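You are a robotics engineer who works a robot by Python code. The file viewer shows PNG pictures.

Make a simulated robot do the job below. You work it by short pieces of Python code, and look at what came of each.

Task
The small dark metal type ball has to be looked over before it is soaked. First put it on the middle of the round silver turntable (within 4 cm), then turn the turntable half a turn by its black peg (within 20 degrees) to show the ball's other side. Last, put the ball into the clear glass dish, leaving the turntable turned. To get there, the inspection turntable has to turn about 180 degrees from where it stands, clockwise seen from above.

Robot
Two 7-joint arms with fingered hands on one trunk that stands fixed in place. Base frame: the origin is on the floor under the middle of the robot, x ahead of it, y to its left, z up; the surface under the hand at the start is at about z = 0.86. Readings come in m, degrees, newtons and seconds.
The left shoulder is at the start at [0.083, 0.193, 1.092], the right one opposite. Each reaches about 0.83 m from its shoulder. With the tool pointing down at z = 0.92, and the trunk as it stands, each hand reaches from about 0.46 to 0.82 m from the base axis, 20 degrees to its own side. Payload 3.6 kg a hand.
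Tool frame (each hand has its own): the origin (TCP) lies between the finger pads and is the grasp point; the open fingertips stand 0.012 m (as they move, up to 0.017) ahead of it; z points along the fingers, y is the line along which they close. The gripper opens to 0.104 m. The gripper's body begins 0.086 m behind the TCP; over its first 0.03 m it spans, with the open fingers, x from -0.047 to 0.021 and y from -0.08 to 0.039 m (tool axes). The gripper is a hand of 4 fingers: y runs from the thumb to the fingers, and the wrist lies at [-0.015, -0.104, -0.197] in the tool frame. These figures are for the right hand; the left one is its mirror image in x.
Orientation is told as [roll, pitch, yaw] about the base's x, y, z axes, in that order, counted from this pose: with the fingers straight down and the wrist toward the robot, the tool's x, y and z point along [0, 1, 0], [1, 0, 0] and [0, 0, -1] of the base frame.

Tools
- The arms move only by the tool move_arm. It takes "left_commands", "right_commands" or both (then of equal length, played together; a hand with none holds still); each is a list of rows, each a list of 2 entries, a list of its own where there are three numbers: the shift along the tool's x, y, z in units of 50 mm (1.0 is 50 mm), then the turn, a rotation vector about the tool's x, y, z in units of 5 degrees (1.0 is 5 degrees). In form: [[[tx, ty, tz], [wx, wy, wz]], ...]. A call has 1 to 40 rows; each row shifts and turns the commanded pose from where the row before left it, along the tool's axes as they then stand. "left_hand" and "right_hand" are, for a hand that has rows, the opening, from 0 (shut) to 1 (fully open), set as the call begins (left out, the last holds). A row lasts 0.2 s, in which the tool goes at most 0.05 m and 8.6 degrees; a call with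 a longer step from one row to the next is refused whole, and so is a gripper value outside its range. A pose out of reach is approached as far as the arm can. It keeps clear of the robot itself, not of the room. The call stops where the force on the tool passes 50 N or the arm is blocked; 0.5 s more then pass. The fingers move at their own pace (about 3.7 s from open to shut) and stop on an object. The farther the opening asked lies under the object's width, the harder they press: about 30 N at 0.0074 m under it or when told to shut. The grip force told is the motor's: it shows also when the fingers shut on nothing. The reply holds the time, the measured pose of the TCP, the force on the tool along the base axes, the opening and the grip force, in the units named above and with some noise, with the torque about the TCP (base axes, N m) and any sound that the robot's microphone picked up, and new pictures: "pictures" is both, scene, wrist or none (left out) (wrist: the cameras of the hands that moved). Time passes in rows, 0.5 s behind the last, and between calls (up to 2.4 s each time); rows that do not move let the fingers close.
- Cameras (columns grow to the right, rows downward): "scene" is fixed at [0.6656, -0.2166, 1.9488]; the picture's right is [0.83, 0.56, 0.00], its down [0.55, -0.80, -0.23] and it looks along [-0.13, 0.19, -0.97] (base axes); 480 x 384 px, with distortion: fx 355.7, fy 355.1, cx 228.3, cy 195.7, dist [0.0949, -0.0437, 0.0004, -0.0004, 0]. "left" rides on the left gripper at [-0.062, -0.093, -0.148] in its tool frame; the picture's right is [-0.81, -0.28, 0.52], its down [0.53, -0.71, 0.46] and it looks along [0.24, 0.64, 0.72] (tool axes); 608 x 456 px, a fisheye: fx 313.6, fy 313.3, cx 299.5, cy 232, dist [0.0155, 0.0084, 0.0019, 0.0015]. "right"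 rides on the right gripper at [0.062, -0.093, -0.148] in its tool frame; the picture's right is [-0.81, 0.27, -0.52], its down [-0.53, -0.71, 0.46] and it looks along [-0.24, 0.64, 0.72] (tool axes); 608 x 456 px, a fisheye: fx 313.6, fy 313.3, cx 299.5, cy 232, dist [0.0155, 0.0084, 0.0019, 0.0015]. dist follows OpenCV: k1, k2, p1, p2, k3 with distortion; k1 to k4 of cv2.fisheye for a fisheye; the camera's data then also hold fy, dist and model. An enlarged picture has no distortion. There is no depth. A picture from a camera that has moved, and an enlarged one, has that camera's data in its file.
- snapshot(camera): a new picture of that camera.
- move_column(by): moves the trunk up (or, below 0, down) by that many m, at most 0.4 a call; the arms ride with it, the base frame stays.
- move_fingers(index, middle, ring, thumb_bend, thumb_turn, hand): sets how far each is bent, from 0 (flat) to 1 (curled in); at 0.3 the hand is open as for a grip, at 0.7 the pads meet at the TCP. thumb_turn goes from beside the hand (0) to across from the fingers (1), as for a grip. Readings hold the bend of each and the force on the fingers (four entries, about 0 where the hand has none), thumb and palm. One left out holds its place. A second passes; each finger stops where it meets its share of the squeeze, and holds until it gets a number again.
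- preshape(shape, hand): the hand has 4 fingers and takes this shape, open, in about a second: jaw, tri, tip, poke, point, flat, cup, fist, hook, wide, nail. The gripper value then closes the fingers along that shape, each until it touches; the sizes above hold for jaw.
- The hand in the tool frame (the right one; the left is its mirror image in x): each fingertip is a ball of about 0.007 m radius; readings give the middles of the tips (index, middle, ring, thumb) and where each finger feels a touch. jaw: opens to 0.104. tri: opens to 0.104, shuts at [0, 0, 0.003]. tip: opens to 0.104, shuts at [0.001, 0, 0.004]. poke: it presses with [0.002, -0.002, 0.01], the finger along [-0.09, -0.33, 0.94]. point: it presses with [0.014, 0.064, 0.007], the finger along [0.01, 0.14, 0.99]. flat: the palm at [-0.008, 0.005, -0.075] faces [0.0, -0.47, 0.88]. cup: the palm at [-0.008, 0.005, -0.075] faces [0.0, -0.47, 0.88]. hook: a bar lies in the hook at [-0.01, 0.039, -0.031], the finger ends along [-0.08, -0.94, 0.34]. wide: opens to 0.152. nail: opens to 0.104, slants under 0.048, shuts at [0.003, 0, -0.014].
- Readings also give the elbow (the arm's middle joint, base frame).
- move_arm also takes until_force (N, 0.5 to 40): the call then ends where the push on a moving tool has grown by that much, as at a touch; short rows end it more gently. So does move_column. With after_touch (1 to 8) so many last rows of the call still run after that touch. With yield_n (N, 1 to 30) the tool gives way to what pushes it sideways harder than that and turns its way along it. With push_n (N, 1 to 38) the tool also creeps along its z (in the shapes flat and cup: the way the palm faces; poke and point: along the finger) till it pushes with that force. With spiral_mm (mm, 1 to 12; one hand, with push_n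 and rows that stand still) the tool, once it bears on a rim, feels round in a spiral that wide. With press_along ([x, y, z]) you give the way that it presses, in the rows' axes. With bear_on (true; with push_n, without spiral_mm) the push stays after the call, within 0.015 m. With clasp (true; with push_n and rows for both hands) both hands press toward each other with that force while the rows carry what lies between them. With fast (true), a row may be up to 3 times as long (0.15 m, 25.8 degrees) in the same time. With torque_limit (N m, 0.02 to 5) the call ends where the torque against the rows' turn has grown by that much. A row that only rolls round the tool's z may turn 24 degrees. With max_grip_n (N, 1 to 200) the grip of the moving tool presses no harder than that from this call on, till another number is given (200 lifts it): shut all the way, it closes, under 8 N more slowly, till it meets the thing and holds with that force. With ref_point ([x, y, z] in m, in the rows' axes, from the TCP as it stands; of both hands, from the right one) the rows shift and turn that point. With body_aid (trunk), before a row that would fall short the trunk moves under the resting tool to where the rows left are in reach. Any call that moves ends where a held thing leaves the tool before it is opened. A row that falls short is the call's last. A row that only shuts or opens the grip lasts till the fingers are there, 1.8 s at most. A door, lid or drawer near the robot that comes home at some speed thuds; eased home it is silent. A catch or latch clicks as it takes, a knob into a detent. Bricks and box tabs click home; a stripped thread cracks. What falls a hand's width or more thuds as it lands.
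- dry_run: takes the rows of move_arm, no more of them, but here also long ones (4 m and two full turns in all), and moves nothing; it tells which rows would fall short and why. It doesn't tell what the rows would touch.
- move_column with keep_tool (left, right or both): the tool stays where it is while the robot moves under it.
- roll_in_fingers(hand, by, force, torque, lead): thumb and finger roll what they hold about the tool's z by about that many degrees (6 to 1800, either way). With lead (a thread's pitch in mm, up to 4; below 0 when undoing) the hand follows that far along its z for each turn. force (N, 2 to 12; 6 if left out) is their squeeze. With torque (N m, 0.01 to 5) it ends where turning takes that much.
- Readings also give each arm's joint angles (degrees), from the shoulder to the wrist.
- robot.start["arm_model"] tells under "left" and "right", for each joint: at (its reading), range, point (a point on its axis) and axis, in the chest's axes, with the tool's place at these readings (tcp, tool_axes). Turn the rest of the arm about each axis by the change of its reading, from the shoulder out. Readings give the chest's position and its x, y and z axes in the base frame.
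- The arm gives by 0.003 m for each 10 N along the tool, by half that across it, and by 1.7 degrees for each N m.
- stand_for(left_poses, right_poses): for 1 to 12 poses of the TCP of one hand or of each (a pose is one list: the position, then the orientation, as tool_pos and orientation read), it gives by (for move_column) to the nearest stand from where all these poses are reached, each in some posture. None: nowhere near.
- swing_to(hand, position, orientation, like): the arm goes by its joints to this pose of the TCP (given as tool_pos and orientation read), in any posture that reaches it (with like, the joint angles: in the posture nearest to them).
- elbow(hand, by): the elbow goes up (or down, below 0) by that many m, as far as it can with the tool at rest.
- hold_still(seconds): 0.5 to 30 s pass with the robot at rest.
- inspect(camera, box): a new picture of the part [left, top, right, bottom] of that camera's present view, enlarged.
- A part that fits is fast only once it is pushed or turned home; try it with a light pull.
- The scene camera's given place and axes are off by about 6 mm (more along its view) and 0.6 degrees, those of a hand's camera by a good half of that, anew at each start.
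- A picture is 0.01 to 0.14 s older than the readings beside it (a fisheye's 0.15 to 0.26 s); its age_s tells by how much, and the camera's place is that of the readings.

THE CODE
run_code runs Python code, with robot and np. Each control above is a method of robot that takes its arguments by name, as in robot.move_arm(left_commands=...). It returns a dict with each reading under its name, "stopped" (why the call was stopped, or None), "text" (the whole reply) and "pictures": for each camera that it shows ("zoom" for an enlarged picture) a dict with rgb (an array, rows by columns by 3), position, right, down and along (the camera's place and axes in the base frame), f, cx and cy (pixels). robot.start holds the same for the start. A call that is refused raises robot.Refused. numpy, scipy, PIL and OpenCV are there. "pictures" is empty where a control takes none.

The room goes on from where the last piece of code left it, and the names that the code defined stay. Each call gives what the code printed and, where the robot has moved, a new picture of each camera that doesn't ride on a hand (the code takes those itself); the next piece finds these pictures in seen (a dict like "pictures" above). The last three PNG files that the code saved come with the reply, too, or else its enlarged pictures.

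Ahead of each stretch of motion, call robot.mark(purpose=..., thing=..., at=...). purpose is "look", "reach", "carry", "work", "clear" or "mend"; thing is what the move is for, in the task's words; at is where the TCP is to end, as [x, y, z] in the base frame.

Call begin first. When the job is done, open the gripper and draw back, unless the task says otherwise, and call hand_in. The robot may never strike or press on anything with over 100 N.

Request:
begin()

```text
The code runs in /workdir/runs/start0.
clock: 0.0
left_tool_pos: [0.5427, 0.2566, 1.1949]
left_orientation: [0.0, 0.0, 0.0]
left_ft_force: [0.1, 0.1, -0.2]
left_torque: [-0.01, 0.0, 0.02]
left_opening: 0.1035
left_grasp_force: 0.1
left_shape: jaw
left_bend: [0.3, 0.3, 0.3, 0.3, 0.97]
left_finger forces: [0.0, 0.0, 0.0, 0.0, 0.1, 0.0]
left_fingertips: [[-0.0055, 0.058, 0.0034], [0.0113, 0.0593, 0.0035], [0.0281, 0.0596, 0.0003], [0.0005, -0.0592, 0.002]]
left_joint angles: [134.2, 43.3, -44.2, 88.1, 68.5, -115.2, 32.4]
left_elbow: [0.3156, 0.3899, 1.1589]
right_tool_pos: [0.4603, -0.1816, 1.1335]
right_orientation: [0.0, 0.0, 0.0]
right_ft_force: [-0.7, -0.5, -0.8]
right_torque: [0.0, 0.0, 0.0]
right_opening: 0.1037
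right_grasp_force: 0.1
right_shape: jaw
right_bend: [0.3, 0.3, 0.3, 0.3, 0.97]
right_finger forces: [0.0, 0.0, 0.1, 0.0, 0.0, 0.0]
right_fingertips: [[0.0057, 0.0575, 0.0026], [-0.0114, 0.0598, 0.0037], [-0.028, 0.0587, -0.0008], [0.0005, -0.0588, 0.0026]]
right_joint angles: [131.5, 48.1, -48.6, 117.1, -99.1, 115.2, -119.9]
right_elbow: [0.3031, -0.409, 1.1432]
trunk travel left (down, up): [-0.323, 0.213]
chest position: [0.0648, 0.0002, 1.102]
chest axes: [[0.8377, -0.0002, -0.5461], [0.0002, 1.0, 0.0], [0.5461, -0.0001, 0.8377]]
at 0 s; pictures: scene
```

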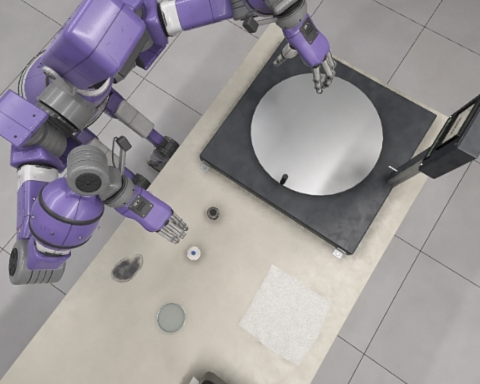

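```python
from PIL import Image
import json
print(robot.start.keys())
s=robot.start['pictures']['scene']
print({k:v for k,v in s.items() if k!='rgb'})
print(robot.start['arm_model'])
def sv(p,name,scale=1):
    im=Image.fromarray(np.asarray(p['rgb']).astype(np.uint8))
    if scale!=1: im=im.resize((int(im.width*scale),int(im.height*scale)),Image.LANCZOS)
    im.save(name)
a=robot.inspect(camera='scene',box=[100,180,260,340])['pictures']['zoom']; sv(a,'a.png')
b=robot.inspect(camera='scene',box=[190,30,450,270])['pictures']['zoom']; sv(b,'b.png')
c=robot.inspect(camera='scene',box=[175,195,245,265])['pictures']['zoom']; sv(c,'c.png')
print({k:v for k,v in c.items() if k!='rgb'}, c['rgb'].shape)
```

```text
dict_keys(['stopped', 'text', 'clock', 'left_tool_pos', 'left_orientation', 'left_ft_force', 'left_torque', 'left_opening', 'left_grasp_force', 'left_shape', 'left_bend', 'left_finger forces', 'left_fingertips', 'left_joint angles', 'left_elbow', 'right_tool_pos', 'right_orientation', 'right_ft_force', 'right_torque', 'right_opening', 'right_grasp_force', 'right_shape', 'right_bend', 'right_finger forces', 'right_fingertips', 'right_joint angles', 'right_elbow', 'trunk travel left (down, up)', 'chest position', 'chest axes', 'pictures', 'arm_model'])
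{'position': array([ 0.6656, -0.2166,  1.9488]), 'right': array([0.8262, 0.5633, 0.    ]), 'down': array([ 0.5478, -0.8034, -0.2334]), 'along': array([-0.1315,  0.1928, -0.9724]), 'f': 355.7, 'cx': 228.3, 'cy': 195.7, 'fy': 355.1, 'dist': array([ 0.0949, -0.0437,  0.0004, -0.0004,  0.    ]), 'model': 'radial', 'age_s': 0.023}
{'left': {'at': [134.22, 43.25, -44.24, 88.09, 68.48, -115.17, 32.42], 'range': [[-66.0, 170.0], [-23.0, 147.0], [-147.0, 147.0], [2.0, 144.0], [-164.0, 164.0], [-115.0, 115.0], [-172.0, 172.0]], 'point': [[0.02, 0.1246, 0.0], [0.02, 0.1926, 0.0], [0.0689, 0.2567, 0.0475], [0.1783, 0.3916, 0.1832], [0.1808, 0.3673, 0.2767], [0.1534, 0.2723, 0.4458], [0.2051, 0.2723, 0.4271]], 'axis': [[0.0, -1.0, 0.0], [-0.6974, 0.0, 0.7166], [-0.522, -0.6852, -0.508], [0.8384, -0.5218, -0.1576], [0.1396, 0.4851, -0.8633], [-0.1826, -0.8442, -0.5039], [-0.9402, 0.0, 0.3406]], 'slides': [False, False, False, False, False, False, False], 'tcp': [0.3486, 0.2573, 0.3375], 'tool_axes': [[0.0, 1.0, -0.0002], [0.8378, 0.0001, 0.5459], [0.5459, -0.0002, -0.8378]]}, 'right': {'at': [131.48, 48.08, -48.55, 117.09, -99.05, 115.16, -119.9], 'range': [[-66.0, 170.0], [-23.0, 147.0], [-147.0, 147.0], [2.0, 144.0], [-164.0, 164.0], [-115.0, 115.0], [-172.0, 172.0]], 'point': [[0.02, -0.1246, 0.0], [0.02, -0.1926, 0.0], [0.0669, -0.2623, 0.0414], [0.1756, -0.4102, 0.1633], [0.1656, -0.3505, 0.2387], [0.1174, -0.1969, 0.3501], [0.1691, -0.1969, 0.3314]], 'axis': [[0.0, -1.0, 0.0], [0.6623, 0.0, -0.7492], [0.5006, -0.7441, 0.4425], [-0.8655, -0.4422, 0.2354], [-0.2462, 0.7846, 0.569], [-0.2947, 0.4986, -0.8152], [0.9404, -0.0002, -0.3401]], 'slides': [False, False, False, False, False, False, False], 'tcp': [0.3126, -0.1819, 0.242], 'tool_axes': [[0.0003, 1.0, 0.0001], [0.8376, -0.0003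, 0.5463], [0.5463, 0.0, -0.8376]]}}
{'position': array([ 0.6656, -0.2166,  1.9488]), 'right': array([0.8262, 0.5633, 0.    ]), 'down': array([ 0.5478, -0.8034, -0.2334]), 'along': array([-0.1315,  0.1928, -0.9724]), 'f': 1954.6, 'cx': 340.3, 'cy': 4.0, 'age_s': 0.023} (384, 480, 3)
at 0 s; pictures: a.png, b.png, c.png
```

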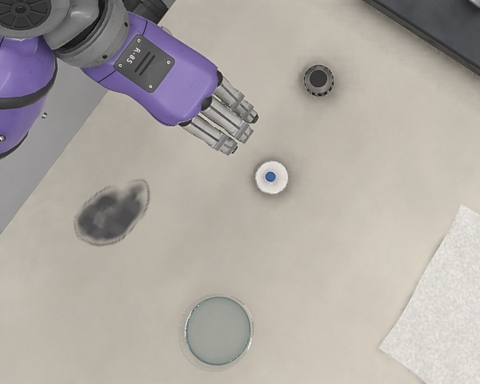

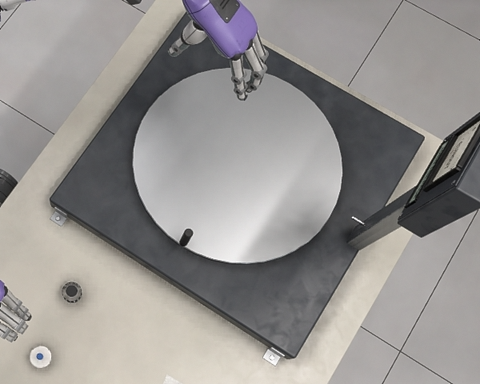

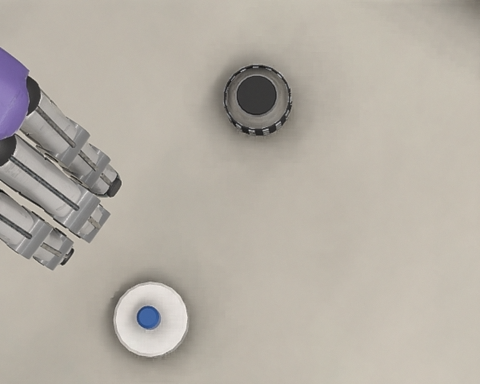

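```python
R0=robot.snapshot(camera='right')['pictures']['right']; sv(R0,'a.png',1.5)
L0=robot.snapshot(camera='left')['pictures']['left']; sv(L0,'b.png',1.5)
S0=robot.snapshot(camera='scene')['pictures']['scene']; sv(S0,'c.png',2)
for p in (R0,L0): print({k:v for k,v in p.items() if k!='rgb'})
```

```text
{'position': array([ 0.3666, -0.1198,  1.2824]), 'right': array([ 0.2759, -0.8104,  0.5169]), 'down': array([-0.713 , -0.5332, -0.4554]), 'along': array([ 0.6447, -0.2429, -0.7249]), 'f': 313.6, 'cx': 299.5, 'cy': 232.0, 'fy': 313.3, 'dist': array([0.0155, 0.0084, 0.0019, 0.0015]), 'model': 'fisheye', 'age_s': 0.159}
{'position': array([0.4492, 0.1961, 1.3416]), 'right': array([-0.2751, -0.8104, -0.5174]), 'down': array([-0.7126,  0.5332, -0.456 ]), 'along': array([ 0.6453,  0.2433, -0.7242]), 'f': 313.6, 'cx': 299.5, 'cy': 232.0, 'fy': 313.3, 'dist': array([0.0155, 0.0084, 0.0019, 0.0015]), 'model': 'fisheye', 'age_s': 0.163}
at 0 s; pictures: a.png, b.png, c.png
```

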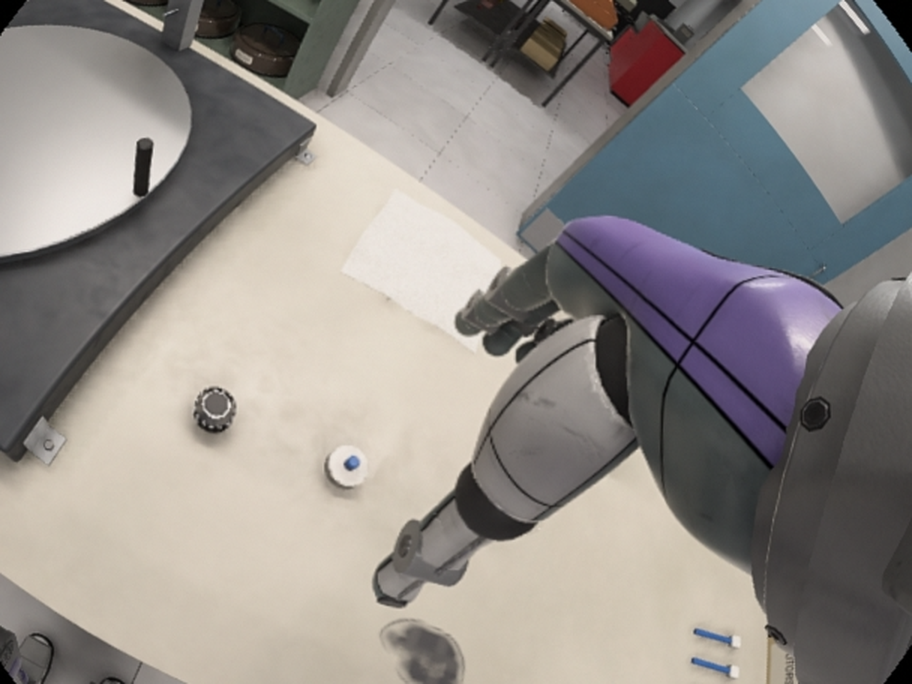

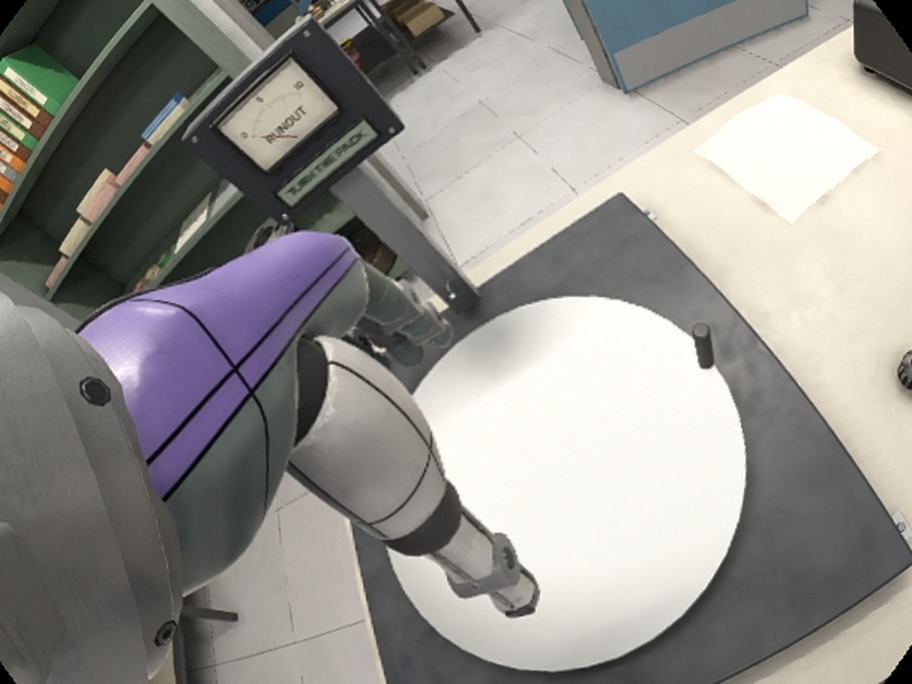

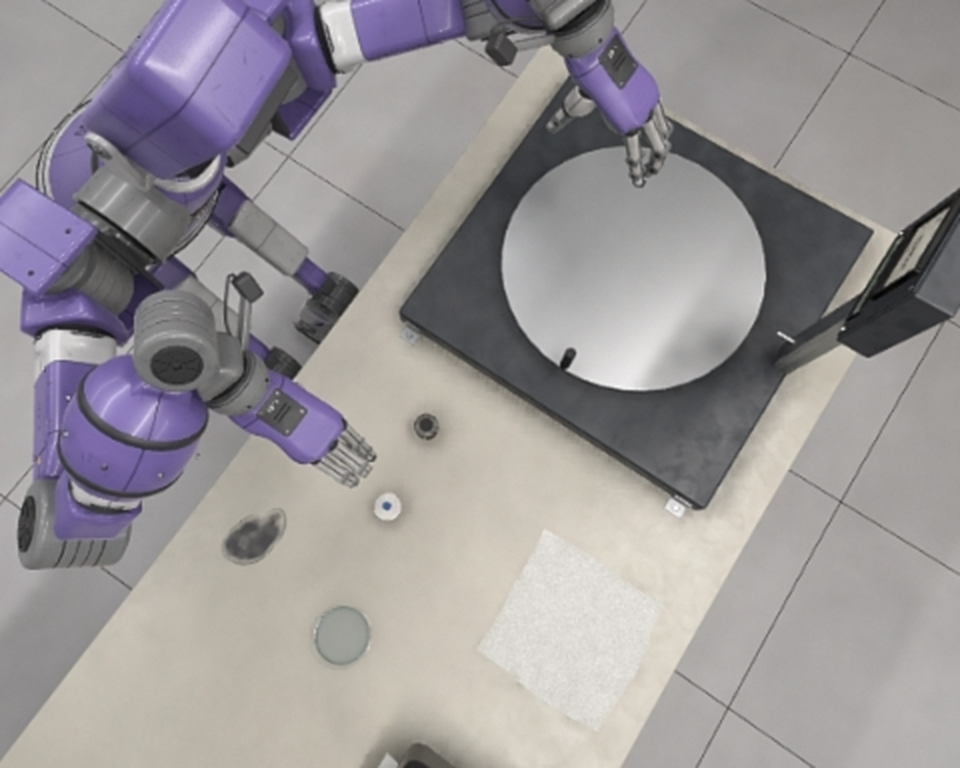

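```python
import cv2
def ray(p,u,v):
    f=p['f']; fy=p.get('fy',f)
    K=np.array([[f,0,p['cx']],[0,fy,p['cy']],[0,0,1.]])
    pt=np.array([[[u,v]]],float)
    m=p.get('model')
    if m=='fisheye': x,y=cv2.fisheye.undistortPoints(pt,K,np.array(p['dist'],float))[0,0]
    elif m=='radial': x,y=cv2.undistortPoints(pt,K,np.array(p['dist'],float))[0,0]
    else: x,y=(u-p['cx'])/f,(v-p['cy'])/fy
    d=x*np.array(p['right'])+y*np.array(p['down'])+np.array(p['along'])
    return np.array(p['position'],float),d/np.linalg.norm(d)
def onz(p,u,v,z):
    o,d=ray(p,u,v); return o+d*(z-o[2])/d[2]
def tri(*rs):
    A=np.zeros((3,3));b=np.zeros(3)
    for o,d in rs:
        M=np.eye(3)-np.outer(d,d);A+=M;b+=M@o
    x=np.linalg.solve(A,b)
    return x,[float(np.linalg.norm(np.cross(x-o,d))) for o,d in rs]
def proj(p,X):
    X=np.atleast_2d(np.array(X,float))-np.array(p['position'])
    c=np.stack([X@np.array(p[k]) for k in('right','down','along')],1)
    f=p['f']; fy=p.get('fy',f)
    K=np.array([[f,0,p['cx']],[0,fy,p['cy']],[0,0,1.]])
    m=p.get('model')
    if m=='fisheye': return cv2.fisheye.projectPoints(c[None],np.zeros(3),np.zeros(3),K,np.array(p['dist'],float))[0][0]
    d=np.array(p['dist'],float) if m=='radial' else np.zeros(5)
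    return cv2.projectPoints(c,np.zeros(3),np.zeros(3),K,d)[0][:,0]
def zoom(cam,box,name,scale=2):
    z=robot.inspect(camera=cam,box=[int(x) for x in box])['pictures']['zoom']; sv(z,name,scale); return z
Zrb=zoom('right',[93,235,193,310],'a.png',1.5)
Zrp=zoom('right',[45,75,145,150],'b.png',1.5)
Zlp=zoom('left',[420,192,520,267],'c.png',1.5)
for z in (Zrb,Zrp,Zlp): print(z['rgb'].shape,{k:v for k,v in z.items() if k!='rgb'})
```

```text
(608, 608, 3) {'position': array([ 0.3666, -0.1198,  1.2824]), 'right': array([ 0.2759, -0.8104,  0.5169]), 'down': array([-0.713 , -0.5332, -0.4554]), 'along': array([ 0.6447, -0.2429, -0.7249]), 'f': 1411.7, 'cx': 1105.4, 'cy': 87.8, 'age_s': 0.159}
(608, 608, 3) {'position': array([ 0.3666, -0.1198,  1.2824]), 'right': array([ 0.2759, -0.8104,  0.5169]), 'down': array([-0.713 , -0.5332, -0.4554]), 'along': array([ 0.6447, -0.2429, -0.7249]), 'f': 1011.1, 'cx': 1161.2, 'cy': 809.3, 'age_s': 0.159}
(608, 608, 3) {'position': array([0.4492, 0.1961, 1.3416]), 'right': array([-0.2751, -0.8104, -0.5174]), 'down': array([-0.7126,  0.5332, -0.456 ]), 'along': array([ 0.6453,  0.2433, -0.7242]), 'f': 1387.3, 'cx': -559.2, 'cy': 317.1, 'age_s': 0.163}
at 0 s; pictures: a.png, b.png, c.png
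```

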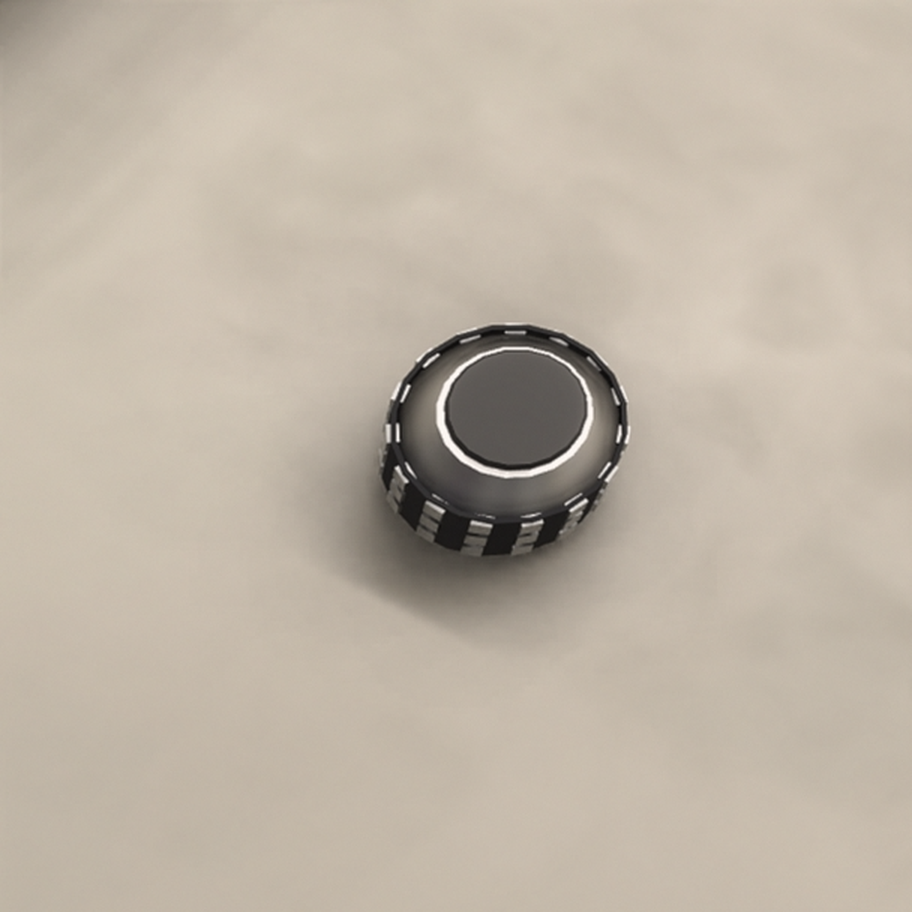

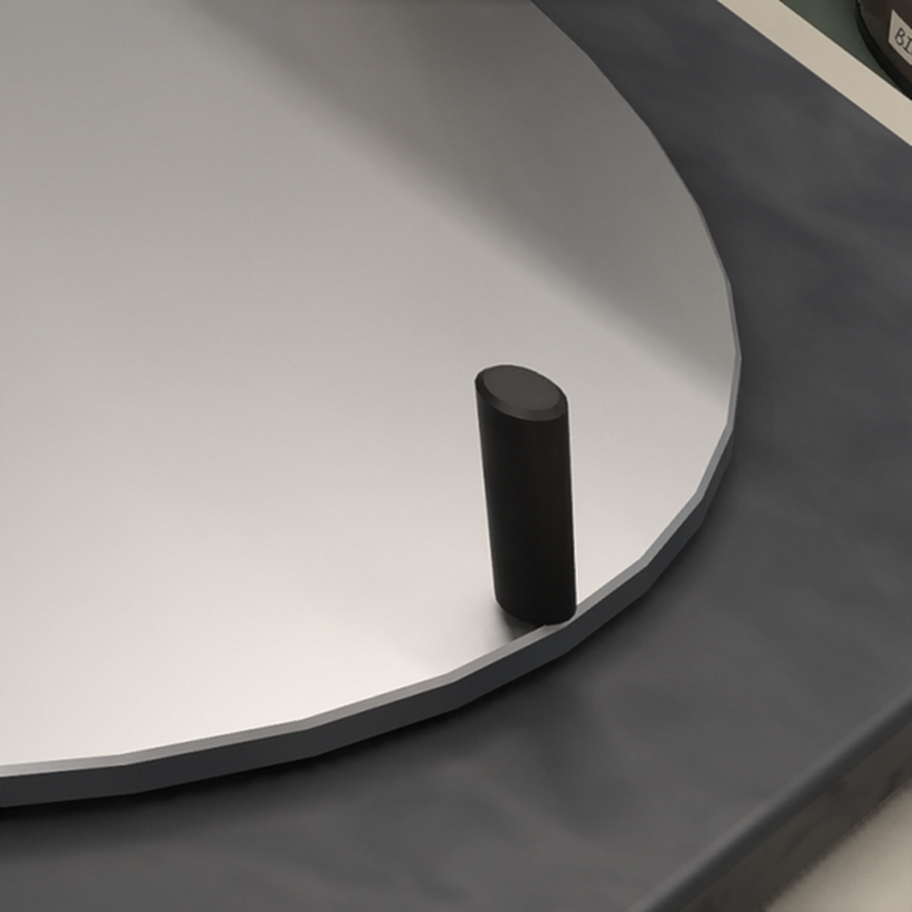

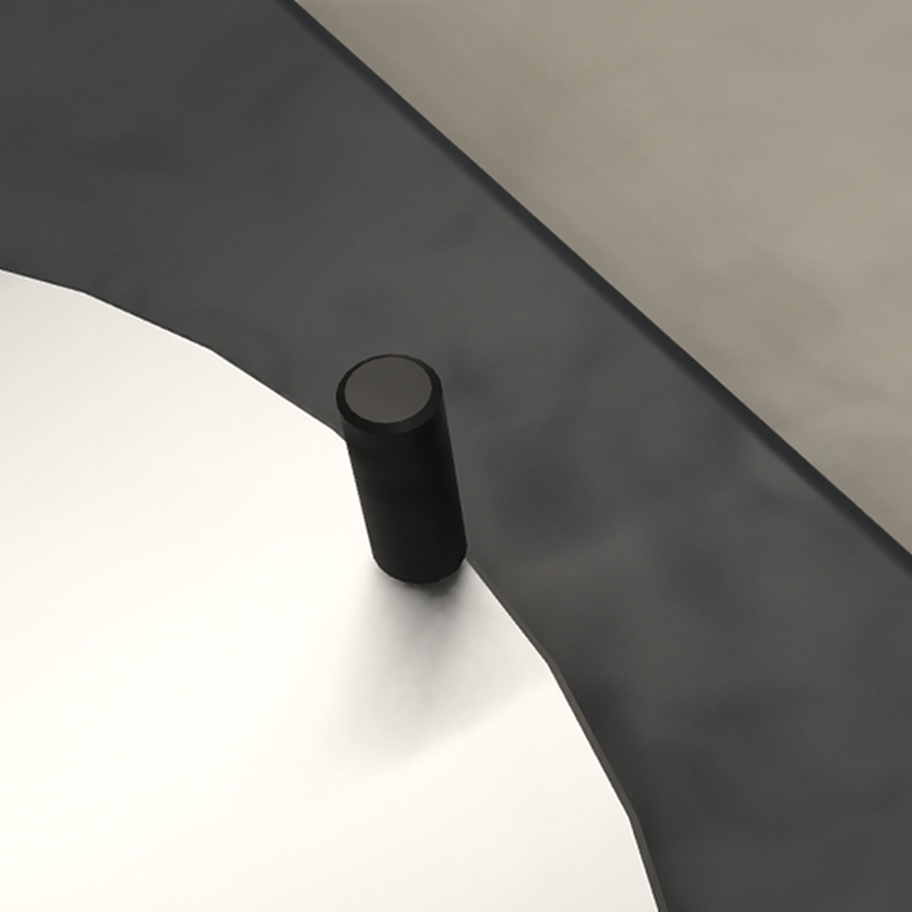

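```python
Zsb=c
Zsp=zoom('scene',[244,148,324,212],'a.png',2)
Zsd=zoom('scene',[131,286,211,350],'b.png',2)
Zsg=zoom('scene',[360,90,480,200],'c.png',2)
def P(u,v,s): return ((u+.5)/s-.5,(v+.5)/s-.5)
```

```text
at 0 s; pictures: a.png, b.png, c.png
```

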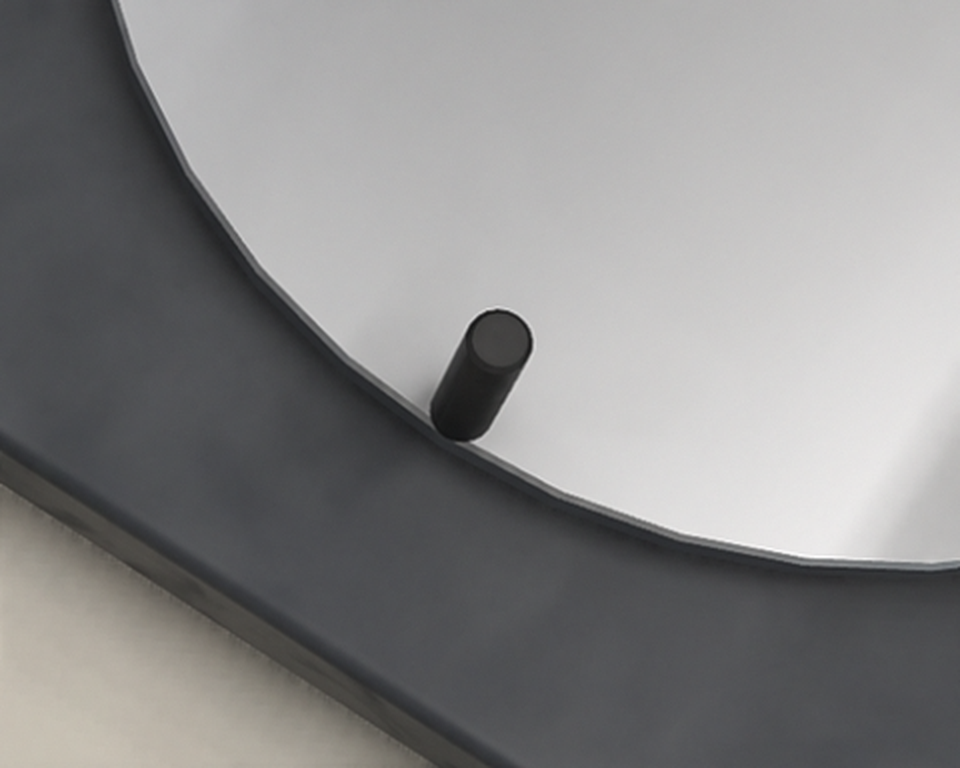

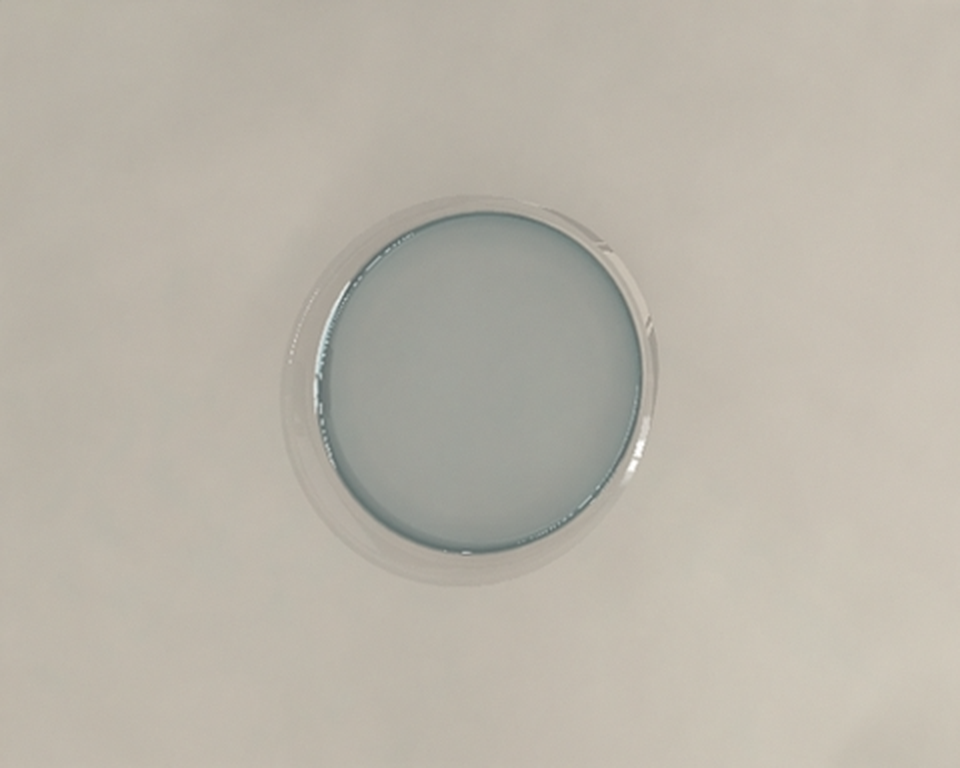

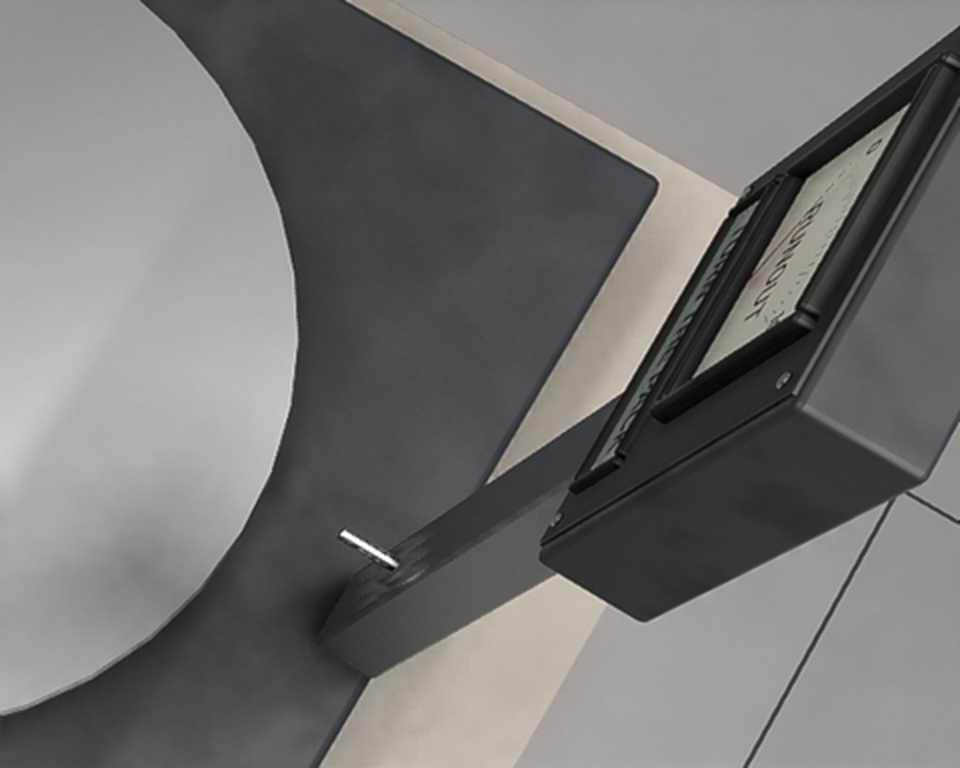

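```python
np.set_printoptions(precision=4,suppress=True)
pt=[ray(Zrp,*P(521,388,1.5)),ray(Zlp,*P(389,389,1.5)),ray(Zsp,*P(501,339,2))]
print('peg top',tri(*pt),tri(*pt[:2]),tri(pt[0],pt[2]),tri(pt[1],pt[2]))
pb=[ray(Zrp,*P(536,601,1.5)),ray(Zlp,*P(420,548,1.5)),ray(Zsp,*P(459,412,2))]
print('peg bot',tri(*pb),tri(*pb[:2]))
bt=[ray(Zrb,*P(516,407,1.5)),ray(Zsb,256,95)]
print('ball top',tri(*bt))
print('bottle top',tri(ray(R0,*P(353,461,1.5)),ray(Zsb,148,317)))
# rim
def rimfit(p,seed,z,thr):
    g=cv2.GaussianBlur(np.asarray(p['rgb']).astype(np.float32).mean(2),(0,0),0.6)
    from scipy.ndimage import map_coordinates
    pts=[]
    for a in np.radians(np.arange(0,360,3)):
        rr=np.linspace(0.17,0.24,141)
        X=np.stack([seed[0]+rr*np.cos(a),seed[1]+rr*np.sin(a),np.full_like(rr,z)],1)
        uv=proj(p,X)
        if uv[:,0].min()<1 or uv[:,1].min()<1 or uv[:,0].max()>g.shape[1]-2 or uv[:,1].max()>g.shape[0]-2: continue
        v=map_coordinates(g,[uv[:,1],uv[:,0]],order=1)
        dv=v[6:]-v[:-6]; i=dv.argmin()
        if dv[i]<-thr: pts.append(X[i+3,:2])
    pts=np.array(pts)
    from scipy.optimize import least_squares
    r=least_squares(lambda q:np.hypot(*(pts-q[:2]).T)-q[2],[seed[0],seed[1],.2],loss='cauchy',f_scale=0.001)
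    return r.x,len(pts),np.median(abs(r.fun))
print(onz(S0,317,134,0.9))
for z in (0.89,0.90,0.91,0.92):
    sd=onz(S0,317,134,z)
    print(z,rimfit(b,sd,z,15),rimfit(L0,sd,z,15),rimfit(R0,sd,z,10))
print('dish',onz(Zsd,*P(480,382,2),0.87),onz(Zsd,*P(318,382,2),0.87),onz(Zsd,*P(643,382,2),0.87))
print('post pin',tri(ray(Zsg,*P(341,534,2)),ray(L0,*P(452,297,1.5))))
print('gauge corner top right',tri(ray(Zsg,*P(784,380,2)),ray(L0,*P(393,129,1.5))))
print('gauge corner', tri(ray(Zsg,*P(784,380,2)),ray(L0,*P(306,33,1.5))),tri(ray(Zsg,*P(556,520,2)),ray(L0,*P(393,129,1.5))))
```

```text
peg top (array([0.6328, 0.1088, 0.9887]), [0.001280324346779405, 0.004927504862454803, 0.004345382953138603]) (array([0.6275, 0.1068, 0.9931]), [0.0013999032742792895, 0.0013999032742793337]) (array([0.6364, 0.1124, 0.9854]), [0.0005330448357278827, 0.0005330448357281402]) (array([0.6334, 0.1084, 0.9861]), [0.004514266339406009, 0.004514266339405952])
peg bot (array([0.6323, 0.1086, 0.9272]), [0.00162792779663716, 0.004795128043337373, 0.004140502497476153]) (array([0.627 , 0.1069, 0.9328]), [0.0014174788195833279, 0.0014174788195832951])
ball top (array([ 0.5137, -0.0751,  0.8944]), [0.0009198633083821538, 0.0009198633083821615])
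bottle top (array([ 0.5353, -0.2057,  0.8907]), [0.0019221546862703829, 0.0019221546862703313])
[0.6414 0.313  0.9   ]
0.89 (array([0.6341, 0.3224, 0.2066]), 120, np.float64(0.00033328018366428347)) (array([0.6446, 0.3028, 0.2104]), 91, np.float64(0.0003247211458929089)) (array([0.6567, 0.3468, 0.2195]), 50, np.float64(0.000383335498796461))
0.9 (array([0.6344, 0.3173, 0.2046]), 120, np.float64(0.0003511832935580994)) (array([0.6402, 0.3003, 0.2057]), 90, np.float64(0.00032005399481818686)) (array([0.649 , 0.3365, 0.2152]), 66, np.float64(0.0004333539318826102))
0.91 (array([0.6347, 0.3122, 0.2027]), 120, np.float64(0.00030025250288315264)) (array([0.6359, 0.2982, 0.2011]), 91, np.float64(0.0003286361941401694)) (array([0.6414, 0.3247, 0.2097]), 66, np.float64(0.00032985516907221846))
0.92 (array([0.635 , 0.3071, 0.2007]), 120, np.float64(0.0003073660652065241)) (array([0.6315, 0.2956, 0.1963]), 92, np.float64(0.00024337793793285933)) (array([0.6343, 0.3125, 0.2038]), 67, np.float64(0.00037973025413778894))
dish [ 0.5862 -0.39    0.87  ] [ 0.5544 -0.4116  0.87  ] [ 0.6183 -0.3681  0.87  ]
post pin (array([0.8615, 0.3039, 0.9593]), [0.005998791895347372, 0.005998791895347293])
gauge corner top right (array([0.8941, 0.263 , 1.1881]), [0.04307747984024766, 0.043077479840247866])
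gauge corner (array([0.876 , 0.2355, 1.2923]), [0.005130411965223713, 0.00513041196522365]) (array([0.8747, 0.234 , 1.1706]), [0.0064045413610548454, 0.006404541361054758])
at 0 s; pictures: none, as the robot has not moved
```

```python
from scipy.spatial.transform import Rotation as Rot, Slerp
from scipy.interpolate import CubicSpline, PchipInterpolator
from scipy.optimize import least_squares
RB=np.array([[0,1,0],[1,0,0],[0,0,-1.]]).T
def Rm(o): return Rot.from_euler('xyz',o,degrees=True).as_matrix()@RB
def rows_from(p0,R0_,poses):
    rows=[];p=np.array(p0,float);R=R0_
    for q,Q in poses:
        t=R.T@(np.array(q)-p)/0.05
        w=np.degrees(Rot.from_matrix(R.T@Q).as_rotvec())/5
        rows.append([t.tolist(),w.tolist()]);p=np.array(q,float);R=Q
    return rows
st=dict(robot.start)
def cur(h): return np.array(st[h+'_tool_pos'],float),Rm(st[h+'_orientation'])
def dry(h,wps):
    rows=rows_from(*cur(h),[(w[:3],Rm(w[3:])) for w in wps])
    r=robot.dry_run(**{h+'_commands':rows}); print(r['text']); return r
for yaw in (20,40,55):
    print(yaw,robot.stand_for(right_poses=[[0.514,-0.075,0.877,0,0,yaw/2],[0.63,0.30,0.945,0,0,yaw],[0.63,0.30,1.04,0,0,yaw],[0.586,-0.39,0.88,0,0,0]])['text'])
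    r=dry('right',[[0.514,-0.075,0.97,0,0,yaw/2],[0.514,-0.075,0.877,0,0,yaw/2],[0.514,-0.075,1.0,0,0,yaw/2],[0.63,0.30,1.04,0,0,yaw],[0.63,0.30,0.945,0,0,yaw]])
print(r.keys())
C=np.array([0.63,0.30])
for y0,y1 in ((0,0),(45,-45),(90,-90),(60,-120),(30,-60)):
    w=[[0.63,0.108,1.06,0,0,y0]]
    for s in np.linspace(0,1,19):
        a=np.radians(-90-180*s); w.append([C[0]+.192*np.cos(a),C[1]+.192*np.sin(a),0.965,0,0,y0+(y1-y0)*s])
    print(y0,y1); dry('left',w)
```

```text
20 by: None
right hand would fall short: row 4, 5 (row 4: the arm would meet the robot's body; short by 0.078 m and 2.0 degrees; no clear posture reaches the last pose from here; it does with the tool turned by [27.0, -13.0, 0.0] degrees about the base axes; with body_aid the robot looks for a place from which the rows are in reach)
right fingertips at the last pose, as now bent (base frame): [[0.683, 0.325, 0.943], [0.689, 0.31, 0.942], [0.695, 0.294, 0.946], [0.575, 0.28, 0.944]]
40 by: None
right hand would fall short: row 4, 5 (row 4: the arm would meet the robot's body; short by 0.069 m and 3.0 degrees; no clear posture reaches the last pose from here; it does with the tool turned by [19.0, -23.0, 0.0] degrees about the base axes; with body_aid the robot looks for a place from which the rows are in reach)
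right fingertips at the last pose, as now bent (base frame): [[0.671, 0.342, 0.943], [0.683, 0.329, 0.942], [0.693, 0.316, 0.946], [0.585, 0.262, 0.944]]
55 by: None
right hand would fall short: row 4, 5 (row 4: joint 7 at its end (1 is at the shoulder); short by 0.084 m and 6.0 degrees; no clear posture reaches the last pose from here; it does with the tool turned by [25.0, -17.0, 0.0] degrees about the base axes; with body_aid the robot looks for a place from which the rows are in reach)
right fingertips at the last pose, as now bent (base frame): [[0.659, 0.351, 0.943], [0.673, 0.342, 0.942], [0.687, 0.332, 0.946], [0.596, 0.251, 0.944]]
dict_keys(['stopped', 'text', 'right hand would fall short', 'right fingertips at the last pose, as now bent (base frame)', 'pictures'])
0 0
every row is in reach
left fingertips at the last pose, as now bent (base frame): [[0.688, 0.487, 0.962], [0.689, 0.504, 0.961], [0.69, 0.521, 0.965], [0.571, 0.492, 0.963]]
45 -45
left hand would fall short: row 20 (row 20: the arm is stretched; short by 0.018 m and 3.0 degrees; no clear posture reaches the last pose from here; it does with the tool turned by [21.0, -21.0, 0.0] degrees about the base axes; with body_aid the robot looks for a place from which the rows are in reach)
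left fingertips at the last pose, as now bent (base frame): [[0.667, 0.447, 0.962], [0.679, 0.459, 0.961], [0.692, 0.47, 0.965], [0.588, 0.534, 0.963]]
90 -90
left hand would fall short: row 18, 19, 20 (row 18: the arm is stretched; short by 0.004 m and 1.0 degrees; no clear posture reaches the last pose from here; with body_aid the robot looks for a place from which the rows are in reach)
left fingertips at the last pose, as now bent (base frame): [[0.624, 0.434, 0.962], [0.641, 0.433, 0.961], [0.658, 0.432, 0.965], [0.63, 0.551, 0.963]]
60 -120
left hand would fall short: row 18, 19, 20 (row 18: joint 6 at its end (1 is at the shoulder); short by 0.035 m and 10.0 degrees; no clear posture reaches the last pose from here; with body_aid the robot looks for a place from which the rows are in reach)
left fingertips at the last pose, as now bent (base frame): [[0.596, 0.445, 0.962], [0.61, 0.436, 0.961], [0.624, 0.426, 0.965], [0.66, 0.543, 0.963]]
30 -60
left hand would fall short: row 19, 20 (row 19: the arm is stretched; short by 0.009 m and 1.0 degrees; no clear posture reaches the last pose from here; it does with the tool turned by [15.0, -26.0, 0.0] degrees about the base axes; with body_aid the robot looks for a place from which the rows are in reach)
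left fingertips at the last pose, as now bent (base frame): [[0.654, 0.439, 0.962], [0.669, 0.447, 0.961], [0.684, 0.455, 0.965], [0.6, 0.544, 0.963]]
at 0 s; pictures: scene
```

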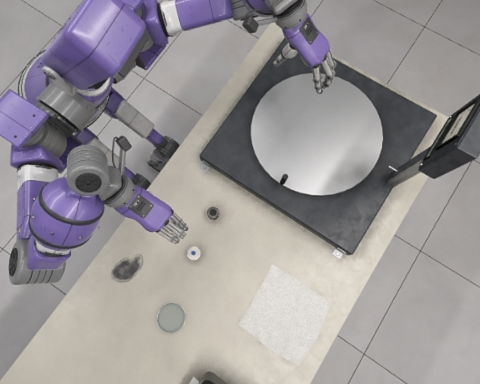

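```python
for x in (0.76,0.78,0.80,0.82,0.85,0.9):
    print(x,robot.stand_for(right_poses=[[x,-0.18,0.945,0,0,0]])['text'])
for o in ([0,0,35],[0,-10,35],[0,-15,35],[0,-20,35],[15,-5,15],[20,-5,10],[20,-10,10],[25,0,0],[30,0,0],[15,-10,20],[15,-15,20],[10,-15,25]):
    print(o,robot.stand_for(right_poses=[[0.63,0.30,0.947]+o])['text'])
for o in ([0,0,-45],[0,-15,-45],[0,-25,-45],[-25,-10,-15],[-30,-15,-15]):
    print('L dish',o,robot.stand_for(left_poses=[[0.586,-0.39,0.885]+o])['text'])
for o in ([0,0,-30],[0,0,-15],[0,0,0]):
    print('L ball',o,robot.stand_for(left_poses=[[0.514,-0.075,0.878]+o])['text'])
```

```text
0.76 by: -0.1
0.78 by: None
0.8 by: None
0.82 by: None
0.85 by: None
0.9 by: None
[0, 0, 35] by: None
[0, -10, 35] by: None
[0, -15, 35] by: None
[0, -20, 35] by: 0.0
[15, -5, 15] by: None
[20, -5, 10] by: None
[20, -10, 10] by: None
[25, 0, 0] by: None
[30, 0, 0] by: None
[15, -10, 20] by: None
[15, -15, 20] by: -0.1
[10, -15, 25] by: None
L dish [0, 0, -45] by: None
L dish [0, -15, -45] by: None
L dish [0, -25, -45] by: None
L dish [-25, -10, -15] by: None
L dish [-30, -15, -15] by: None
L ball [0, 0, -30] by: 0.0
L ball [0, 0, -15] by: 0.0
L ball [0, 0, 0] by: 0.0
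at 0 s; pictures: scene
```

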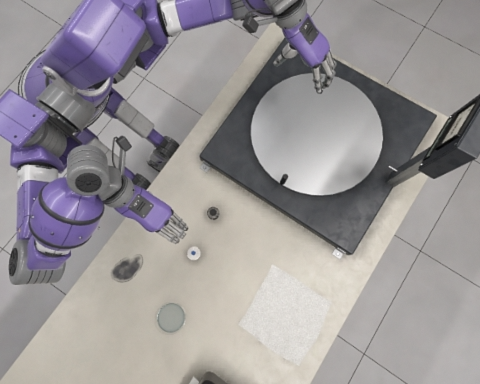

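```python
AM=robot.start['arm_model']
def chest(): return np.array(st['chest position']),np.array(st['chest axes']).T
def fk(h,q):
    m=AM[h]; R=np.eye(3); t=np.zeros(3); pts=[]
    for i in range(7):
        a=np.array(m['axis'][i]);a=a/np.linalg.norm(a);p=np.array(m['point'][i])
        pts.append(R@p+t)
        Ri=Rot.from_rotvec(a*np.radians(q[i]-m['at'][i])).as_matrix()
        t=R@(p-Ri@p)+t; R=R@Ri
    cp,cR=chest()
    return cp+cR@(R@np.array(m['tcp'])+t), cR@R@np.array(m['tool_axes']).T, [cp+cR@p for p in pts]
print(fk('right',st['right_joint angles']))
def dry2(wr,wl,show=False):
    n=max(len(wr),len(wl)); wr=wr+[wr[-1]]*(n-len(wr)); wl=wl+[wl[-1]]*(n-len(wl))
    r=robot.dry_run(right_commands=rows_from(*cur('right'),[(w[:3],Rm(w[3:])) for w in wr]),left_commands=rows_from(*cur('left'),[(w[:3],Rm(w[3:])) for w in wl]))
    return r['text'] if show else ' | '.join(l for l in r['text'].split('\n') if 'fingertips' not in l)
Lp=[[0.50,0.52,1.18,0,0,10]]
import time; t0=time.time()
for yaw in (0,15,30):
  for pitch in (0,-10,-20):
    for roll in (0,10,20,30,40):
        o=[roll,pitch,yaw]
        t=dry2([[0.514,-0.075,0.97,roll,pitch,yaw-20],[0.514,-0.075,0.877,roll,pitch,yaw-20],[0.514,-0.075,1.0,roll,pitch,yaw-20],[0.55,0.2,1.0]+o,[0.63,0.30,0.97]+o,[0.63,0.30,0.947]+o],Lp)
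        print(o,t[:150])
print(time.time()-t0)
```

```text
(array([ 0.4589, -0.1821,  1.1339]), array([[ 0.0017,  1.    ,  0.0003],
       [ 1.    , -0.0017, -0.0012],
       [-0.0013,  0.0003, -1.    ]]), [array([ 0.0815, -0.1244,  1.0911]), array([ 0.0815, -0.1924,  1.0911]), array([ 0.1434, -0.2621,  1.1002]), array([ 0.3009, -0.4101,  1.1429]), array([ 0.3338, -0.3504,  1.2115]), array([ 0.3543, -0.1967,  1.3311]), array([ 0.3874, -0.1968,  1.2872])])
[0, 0, 0] right hand would fall short: row 5, 6 (row 5: the arm would meet the robot's body; short by 0.099 m and 0.0 degrees; no clear posture reaches the last
[10, 0, 0] right hand would fall short: row 5, 6 (row 5: the arm would meet the robot's body; short by 0.066 m and 0.0 degrees; no clear posture reaches the last
[20, 0, 0] right hand would fall short: row 5, 6 (row 5: the arm can't take that pose from this posture; short by 0.032 m and 0.0 degrees; no clear posture reach
[30, 0, 0] every row is in reach
[40, 0, 0] every row is in reach
[0, -10, 0] right hand would fall short: row 5, 6 (row 5: the arm would meet the robot's body; short by 0.086 m and 0.0 degrees; no clear posture reaches the last
[10, -10, 0] right hand would fall short: row 5, 6 (row 5: the arm would meet the robot's body; short by 0.05 m and 0.0 degrees; no clear posture reaches the last 
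[20, -10, 0] right hand would fall short: row 5, 6 (row 5: the arm would meet the robot's body; short by 0.015 m and 0.0 degrees; no clear posture reaches the last
[30, -10, 0] every row is in reach
[40, -10, 0] every row is in reach
[0, -20, 0] right hand would fall short: row 5, 6 (row 5: the arm would meet the robot's body; short by 0.078 m and 0.0 degrees; no clear posture reaches the last
[10, -20, 0] right hand would fall short: row 5, 6 (row 5: joint 2 at its end (1 is at the shoulder); short by 0.032 m and 0.0 degrees; no clear posture reaches th
[20, -20, 0] every row is in reach
[30, -20, 0] right hand would fall short: row 2 (row 2: joint 5 at its end (1 is at the shoulder); short by 0.04 m and 0.0 degrees; another posture of the arm reac
[40, -20, 0] right hand would fall short: row 2, 3 (row 2: joint 4, 5 at its end (1 is at the shoulder); short by 0.085 m and 0.0 degrees; another posture of the a
[0, 0, 15] right hand would fall short: row 5, 6 (row 5: the arm would meet the robot's body; short by 0.077 m and 0.0 degrees; no clear posture reaches the last
[10, 0, 15] right hand would fall short: row 5, 6 (row 5: the arm would meet the robot's body; short by 0.051 m and 0.0 degrees; no clear posture reaches the last
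[20, 0, 15] right hand would fall short: row 5, 6 (row 5: the arm would meet the robot's body; short by 0.025 m and 0.0 degrees; no clear posture reaches the last
[30, 0, 15] right hand would fall short: row 5, 6 (row 5: the arm would meet the robot's body; short by 0.004 m and 0.0 degrees; no clear posture reaches the last
[40, 0, 15] every row is in reach
[0, -10, 15] right hand would fall short: row 5, 6 (row 5: the arm would meet the robot's body; short by 0.052 m and 0.0 degrees; no clear posture reaches the last
[10, -10, 15] right hand would fall short: row 5, 6 (row 5: joint 2 at its end (1 is at the shoulder); short by 0.021 m and 0.0 degrees; no clear posture reaches th
[20, -10, 15] every row is in reach
[30, -10, 15] every row is in reach
[40, -10, 15] every row is in reach
[0, -20, 15] right hand would fall short: row 5, 6 (row 5: the arm would meet the robot's body; short by 0.031 m and 0.0 degrees; no clear posture reaches the last
[10, -20, 15] every row is in reach
[20, -20, 15] right hand would fall short: row 2 (row 2: joint 5 at its end (1 is at the shoulder); short by 0.006 m and 0.0 degrees; another posture of the arm rea
[30, -20, 15] every row is in reach
[40, -20, 15] every row is in reach
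[0, 0, 30] right hand would fall short: row 5, 6 (row 5: the arm would meet the robot's body; short by 0.064 m and 0.0 degrees; no clear posture reaches the last
[10, 0, 30] right hand would fall short: row 5, 6 (row 5: the arm is stretched; short by 0.045 m and 0.0 degrees; no clear posture reaches the last pose from here
[20, 0, 30] right hand would fall short: row 5, 6 (row 5: the arm is stretched; short by 0.032 m and 0.0 degrees; no clear posture reaches the last pose from here
[30, 0, 30] right hand would fall short: row 5, 6 (row 5: the arm would meet the robot's body; short by 0.023 m and 0.0 degrees; no clear posture reaches the last
[40, 0, 30] right hand would fall short: row 5, 6 (row 5: joint 2 at its end (1 is at the shoulder); short by 0.017 m and 0.0 degrees; no clear posture reaches th
[0, -10, 30] right hand would fall short: row 5, 6 (row 5: the arm would meet the robot's body; short by 0.028 m and 0.0 degrees; no clear posture reaches the last
[10, -10, 30] right hand would fall short: row 5, 6 (row 5: joint 2 at its end (1 is at the shoulder); short by 0.011 m and 0.0 degrees; no clear posture reaches th
[20, -10, 30] every row is in reach
[30, -10, 30] every row is in reach
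[40, -10, 30] every row is in reach
[0, -20, 30] every row is in reach
[10, -20, 30] every row is in reach
[20, -20, 30] every row is in reach
[30, -20, 30] every row is in reach
[40, -20, 30] every row is in reach
45.419777154922485
at 0 s; pictures: scene
```

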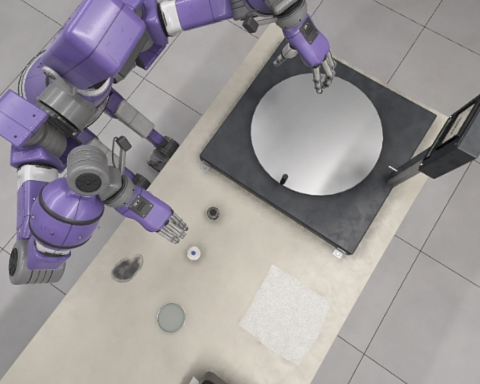

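```python
cmd={h:cur(h) for h in('left','right')}
def upd(r):
    for k,v in r.items():
        if k not in('pictures',): st[k]=v
    return r
def path(h,wps,v=0.04,w=6.5,n=None,start=None):
    p0,Q0=start or cmd[h]
    Ps=np.array([p0]+[np.array(x[:3],float) for x in wps]); Qs=Rot.from_matrix([Q0]+[Rm(x[3:]) for x in wps])
    d=np.linalg.norm(np.diff(Ps,axis=0),axis=1); an=np.degrees((Qs[:-1].inv()*Qs[1:]).magnitude())
    s=np.r_[0,np.cumsum(np.maximum(np.maximum(d/v,an/w),1e-3))]
    f=PchipInterpolator(s,Ps); sl=Slerp(s,Qs)
    N=n or max(2,int(np.ceil(s[-1]*1.3)))
    while True:
        t=(np.arange(N)+.5)/N; vel=np.minimum(1,np.minimum(t,1-t)/0.23); u=np.clip(np.cumsum(vel)/vel.sum()*s[-1],0,s[-1])
        poses=[(f(x),sl(x).as_matrix()) for x in u]
        rows=rows_from(p0,Q0,poses)
        if max(np.linalg.norm(r[0]) for r in rows)<0.98 and max(np.linalg.norm(r[1]) for r in rows)<1.68: return poses
        N+=1
def show(h):
    for k in('tool_pos','orientation','ft_force','torque','opening','grasp_force','bend','finger forces','fingertips','joint angles','elbow'): print(h,k,st.get(h+'_'+k))
    print('stopped',st['stopped'],'clock',st['clock'])
def go(h,poses,hand=None,**kw):
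    a={h+'_commands':rows_from(*cmd[h],poses)}
    if hand is not None: a[h+'_hand']=hand
    r=upd(robot.move_arm(**a,**kw))
    cmd[h]=cur(h) if r['stopped'] else (np.array(poses[-1][0]),poses[-1][1])
    return r
def chk(h,poses):
    return robot.dry_run(**{h+'_commands':rows_from(*cmd[h],poses)})['text']
dry('left',[[0.515,-0.02,1.04,0,0,-27],[0.512,-0.075,0.95,0,0,-30],[0.512,-0.078,0.878,0,0,-30],[0.512,-0.07,0.97,0,0,-30],[0.54,0.1,1.02,0,0,-15],[0.63,0.30,1.0,0,0,0],[0.63,0.30,0.945,0,0,0]])
ps=path('left',[[0.516,-0.025,1.04,0,0,-26],[0.512,-0.077,0.945,0,0,-30]])
t=chk('left',ps);print(len(ps),t)
if 'every row' in t:
    robot.mark(purpose='reach',thing='type ball',at=[0.512,-0.077,0.88])
    upd(robot.preshape(shape='tri',hand='left')); show('left')
    r=go('left',ps,hand=0.65); print(r['text'])
    L1=robot.snapshot(camera='left')['pictures']['left']; sv(L1,'a.png',1.5)
```

```text
every row is in reach
left fingertips at the last pose, as now bent (base frame): [[0.688, 0.295, 0.942], [0.689, 0.312, 0.941], [0.69, 0.329, 0.945], [0.571, 0.301, 0.943]]
15 every row is in reach
left fingertips at the last pose, as now bent (base frame): [[0.559, -0.111, 0.942], [0.569, -0.096, 0.941], [0.578, -0.082, 0.945], [0.461, -0.047, 0.943]]
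left tool_pos [0.5427, 0.2568, 1.1949]
left orientation [0.0, 0.0, 0.0]
left ft_force [0.2, 0.2, 0.0]
left torque [-0.03, -0.05, -0.01]
left opening 0.1019
left grasp_force 0.0
left bend [0.31, 0.3, 0.92, 0.3, 0.97]
left finger forces [0.0, 0.0, 0.0, 0.0, 0.0, 0.1]
left fingertips [[-0.0104, 0.0578, 0.0026], [0.0088, 0.0593, 0.0042], [0.0245, -0.0069, -0.0515], [0.0005, -0.0592, 0.002]]
left joint angles [134.2, 43.3, -44.2, 88.1, 68.5, -115.2, 32.4]
left elbow [0.3156, 0.3899, 1.1589]
stopped None clock 0.9
clock: 4.4
left_tool_pos: [0.5123, -0.0758, 0.9452]
left_orientation: [0.0, 0.1, -30.1]
left_ft_force: [-0.8, 0.3, -0.5]
left_torque: [0.0, -0.04, 0.0]
left_opening: 0.0672
left_grasp_force: 0.1
left_shape: tri
left_bend: [0.44, 0.44, 0.95, 0.44, 0.99]
left_finger forces: [0.0, 0.0, 0.1, 0.1, 0.0, 0.0]
left_fingertips: [[-0.0089, 0.0402, 0.0045], [0.009, 0.0407, 0.0035], [0.0255, -0.0067, -0.0556], [0.0001, -0.0426, 0.0034]]
left_joint angles: [120.5, 19.5, -77.6, 106.9, 60.2, -81.0, 56.4]
left_elbow: [0.3881, 0.2713, 1.0848]
right_tool_pos: [0.4604, -0.1816, 1.1335]
right_orientation: [0.0, 0.0, 0.0]
right_ft_force: [0.3, 0.4, -0.3]
right_torque: [0.02, -0.01, 0.02]
right_opening: 0.1037
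right_grasp_force: 0.1
right_shape: jaw
right_bend: [0.3, 0.3, 0.3, 0.3, 0.97]
right_finger forces: [0.0, 0.1, 0.0, 0.0, 0.0, 0.0]
right_fingertips: [[0.0057, 0.0575, 0.0026], [-0.0114, 0.0598, 0.0037], [-0.028, 0.0587, -0.0008], [0.0005, -0.0588, 0.0026]]
right_joint angles: [131.6, 48.1, -48.5, 117.0, -99.0, 115.2, -119.9]
right_elbow: [0.3023, -0.4093, 1.1449]
left joints allow a turn about the tool's z of: [130.0, -70.0]
trunk travel left (down, up): [-0.323, 0.213]
chest position: [0.0649, 0.0002, 1.1016]
chest axes: [[0.8375, 0.0, -0.5465], [0.0, 1.0, 0.0], [0.5465, 0.0, 0.8375]]
at 4 s; pictures: scene, a.png
```

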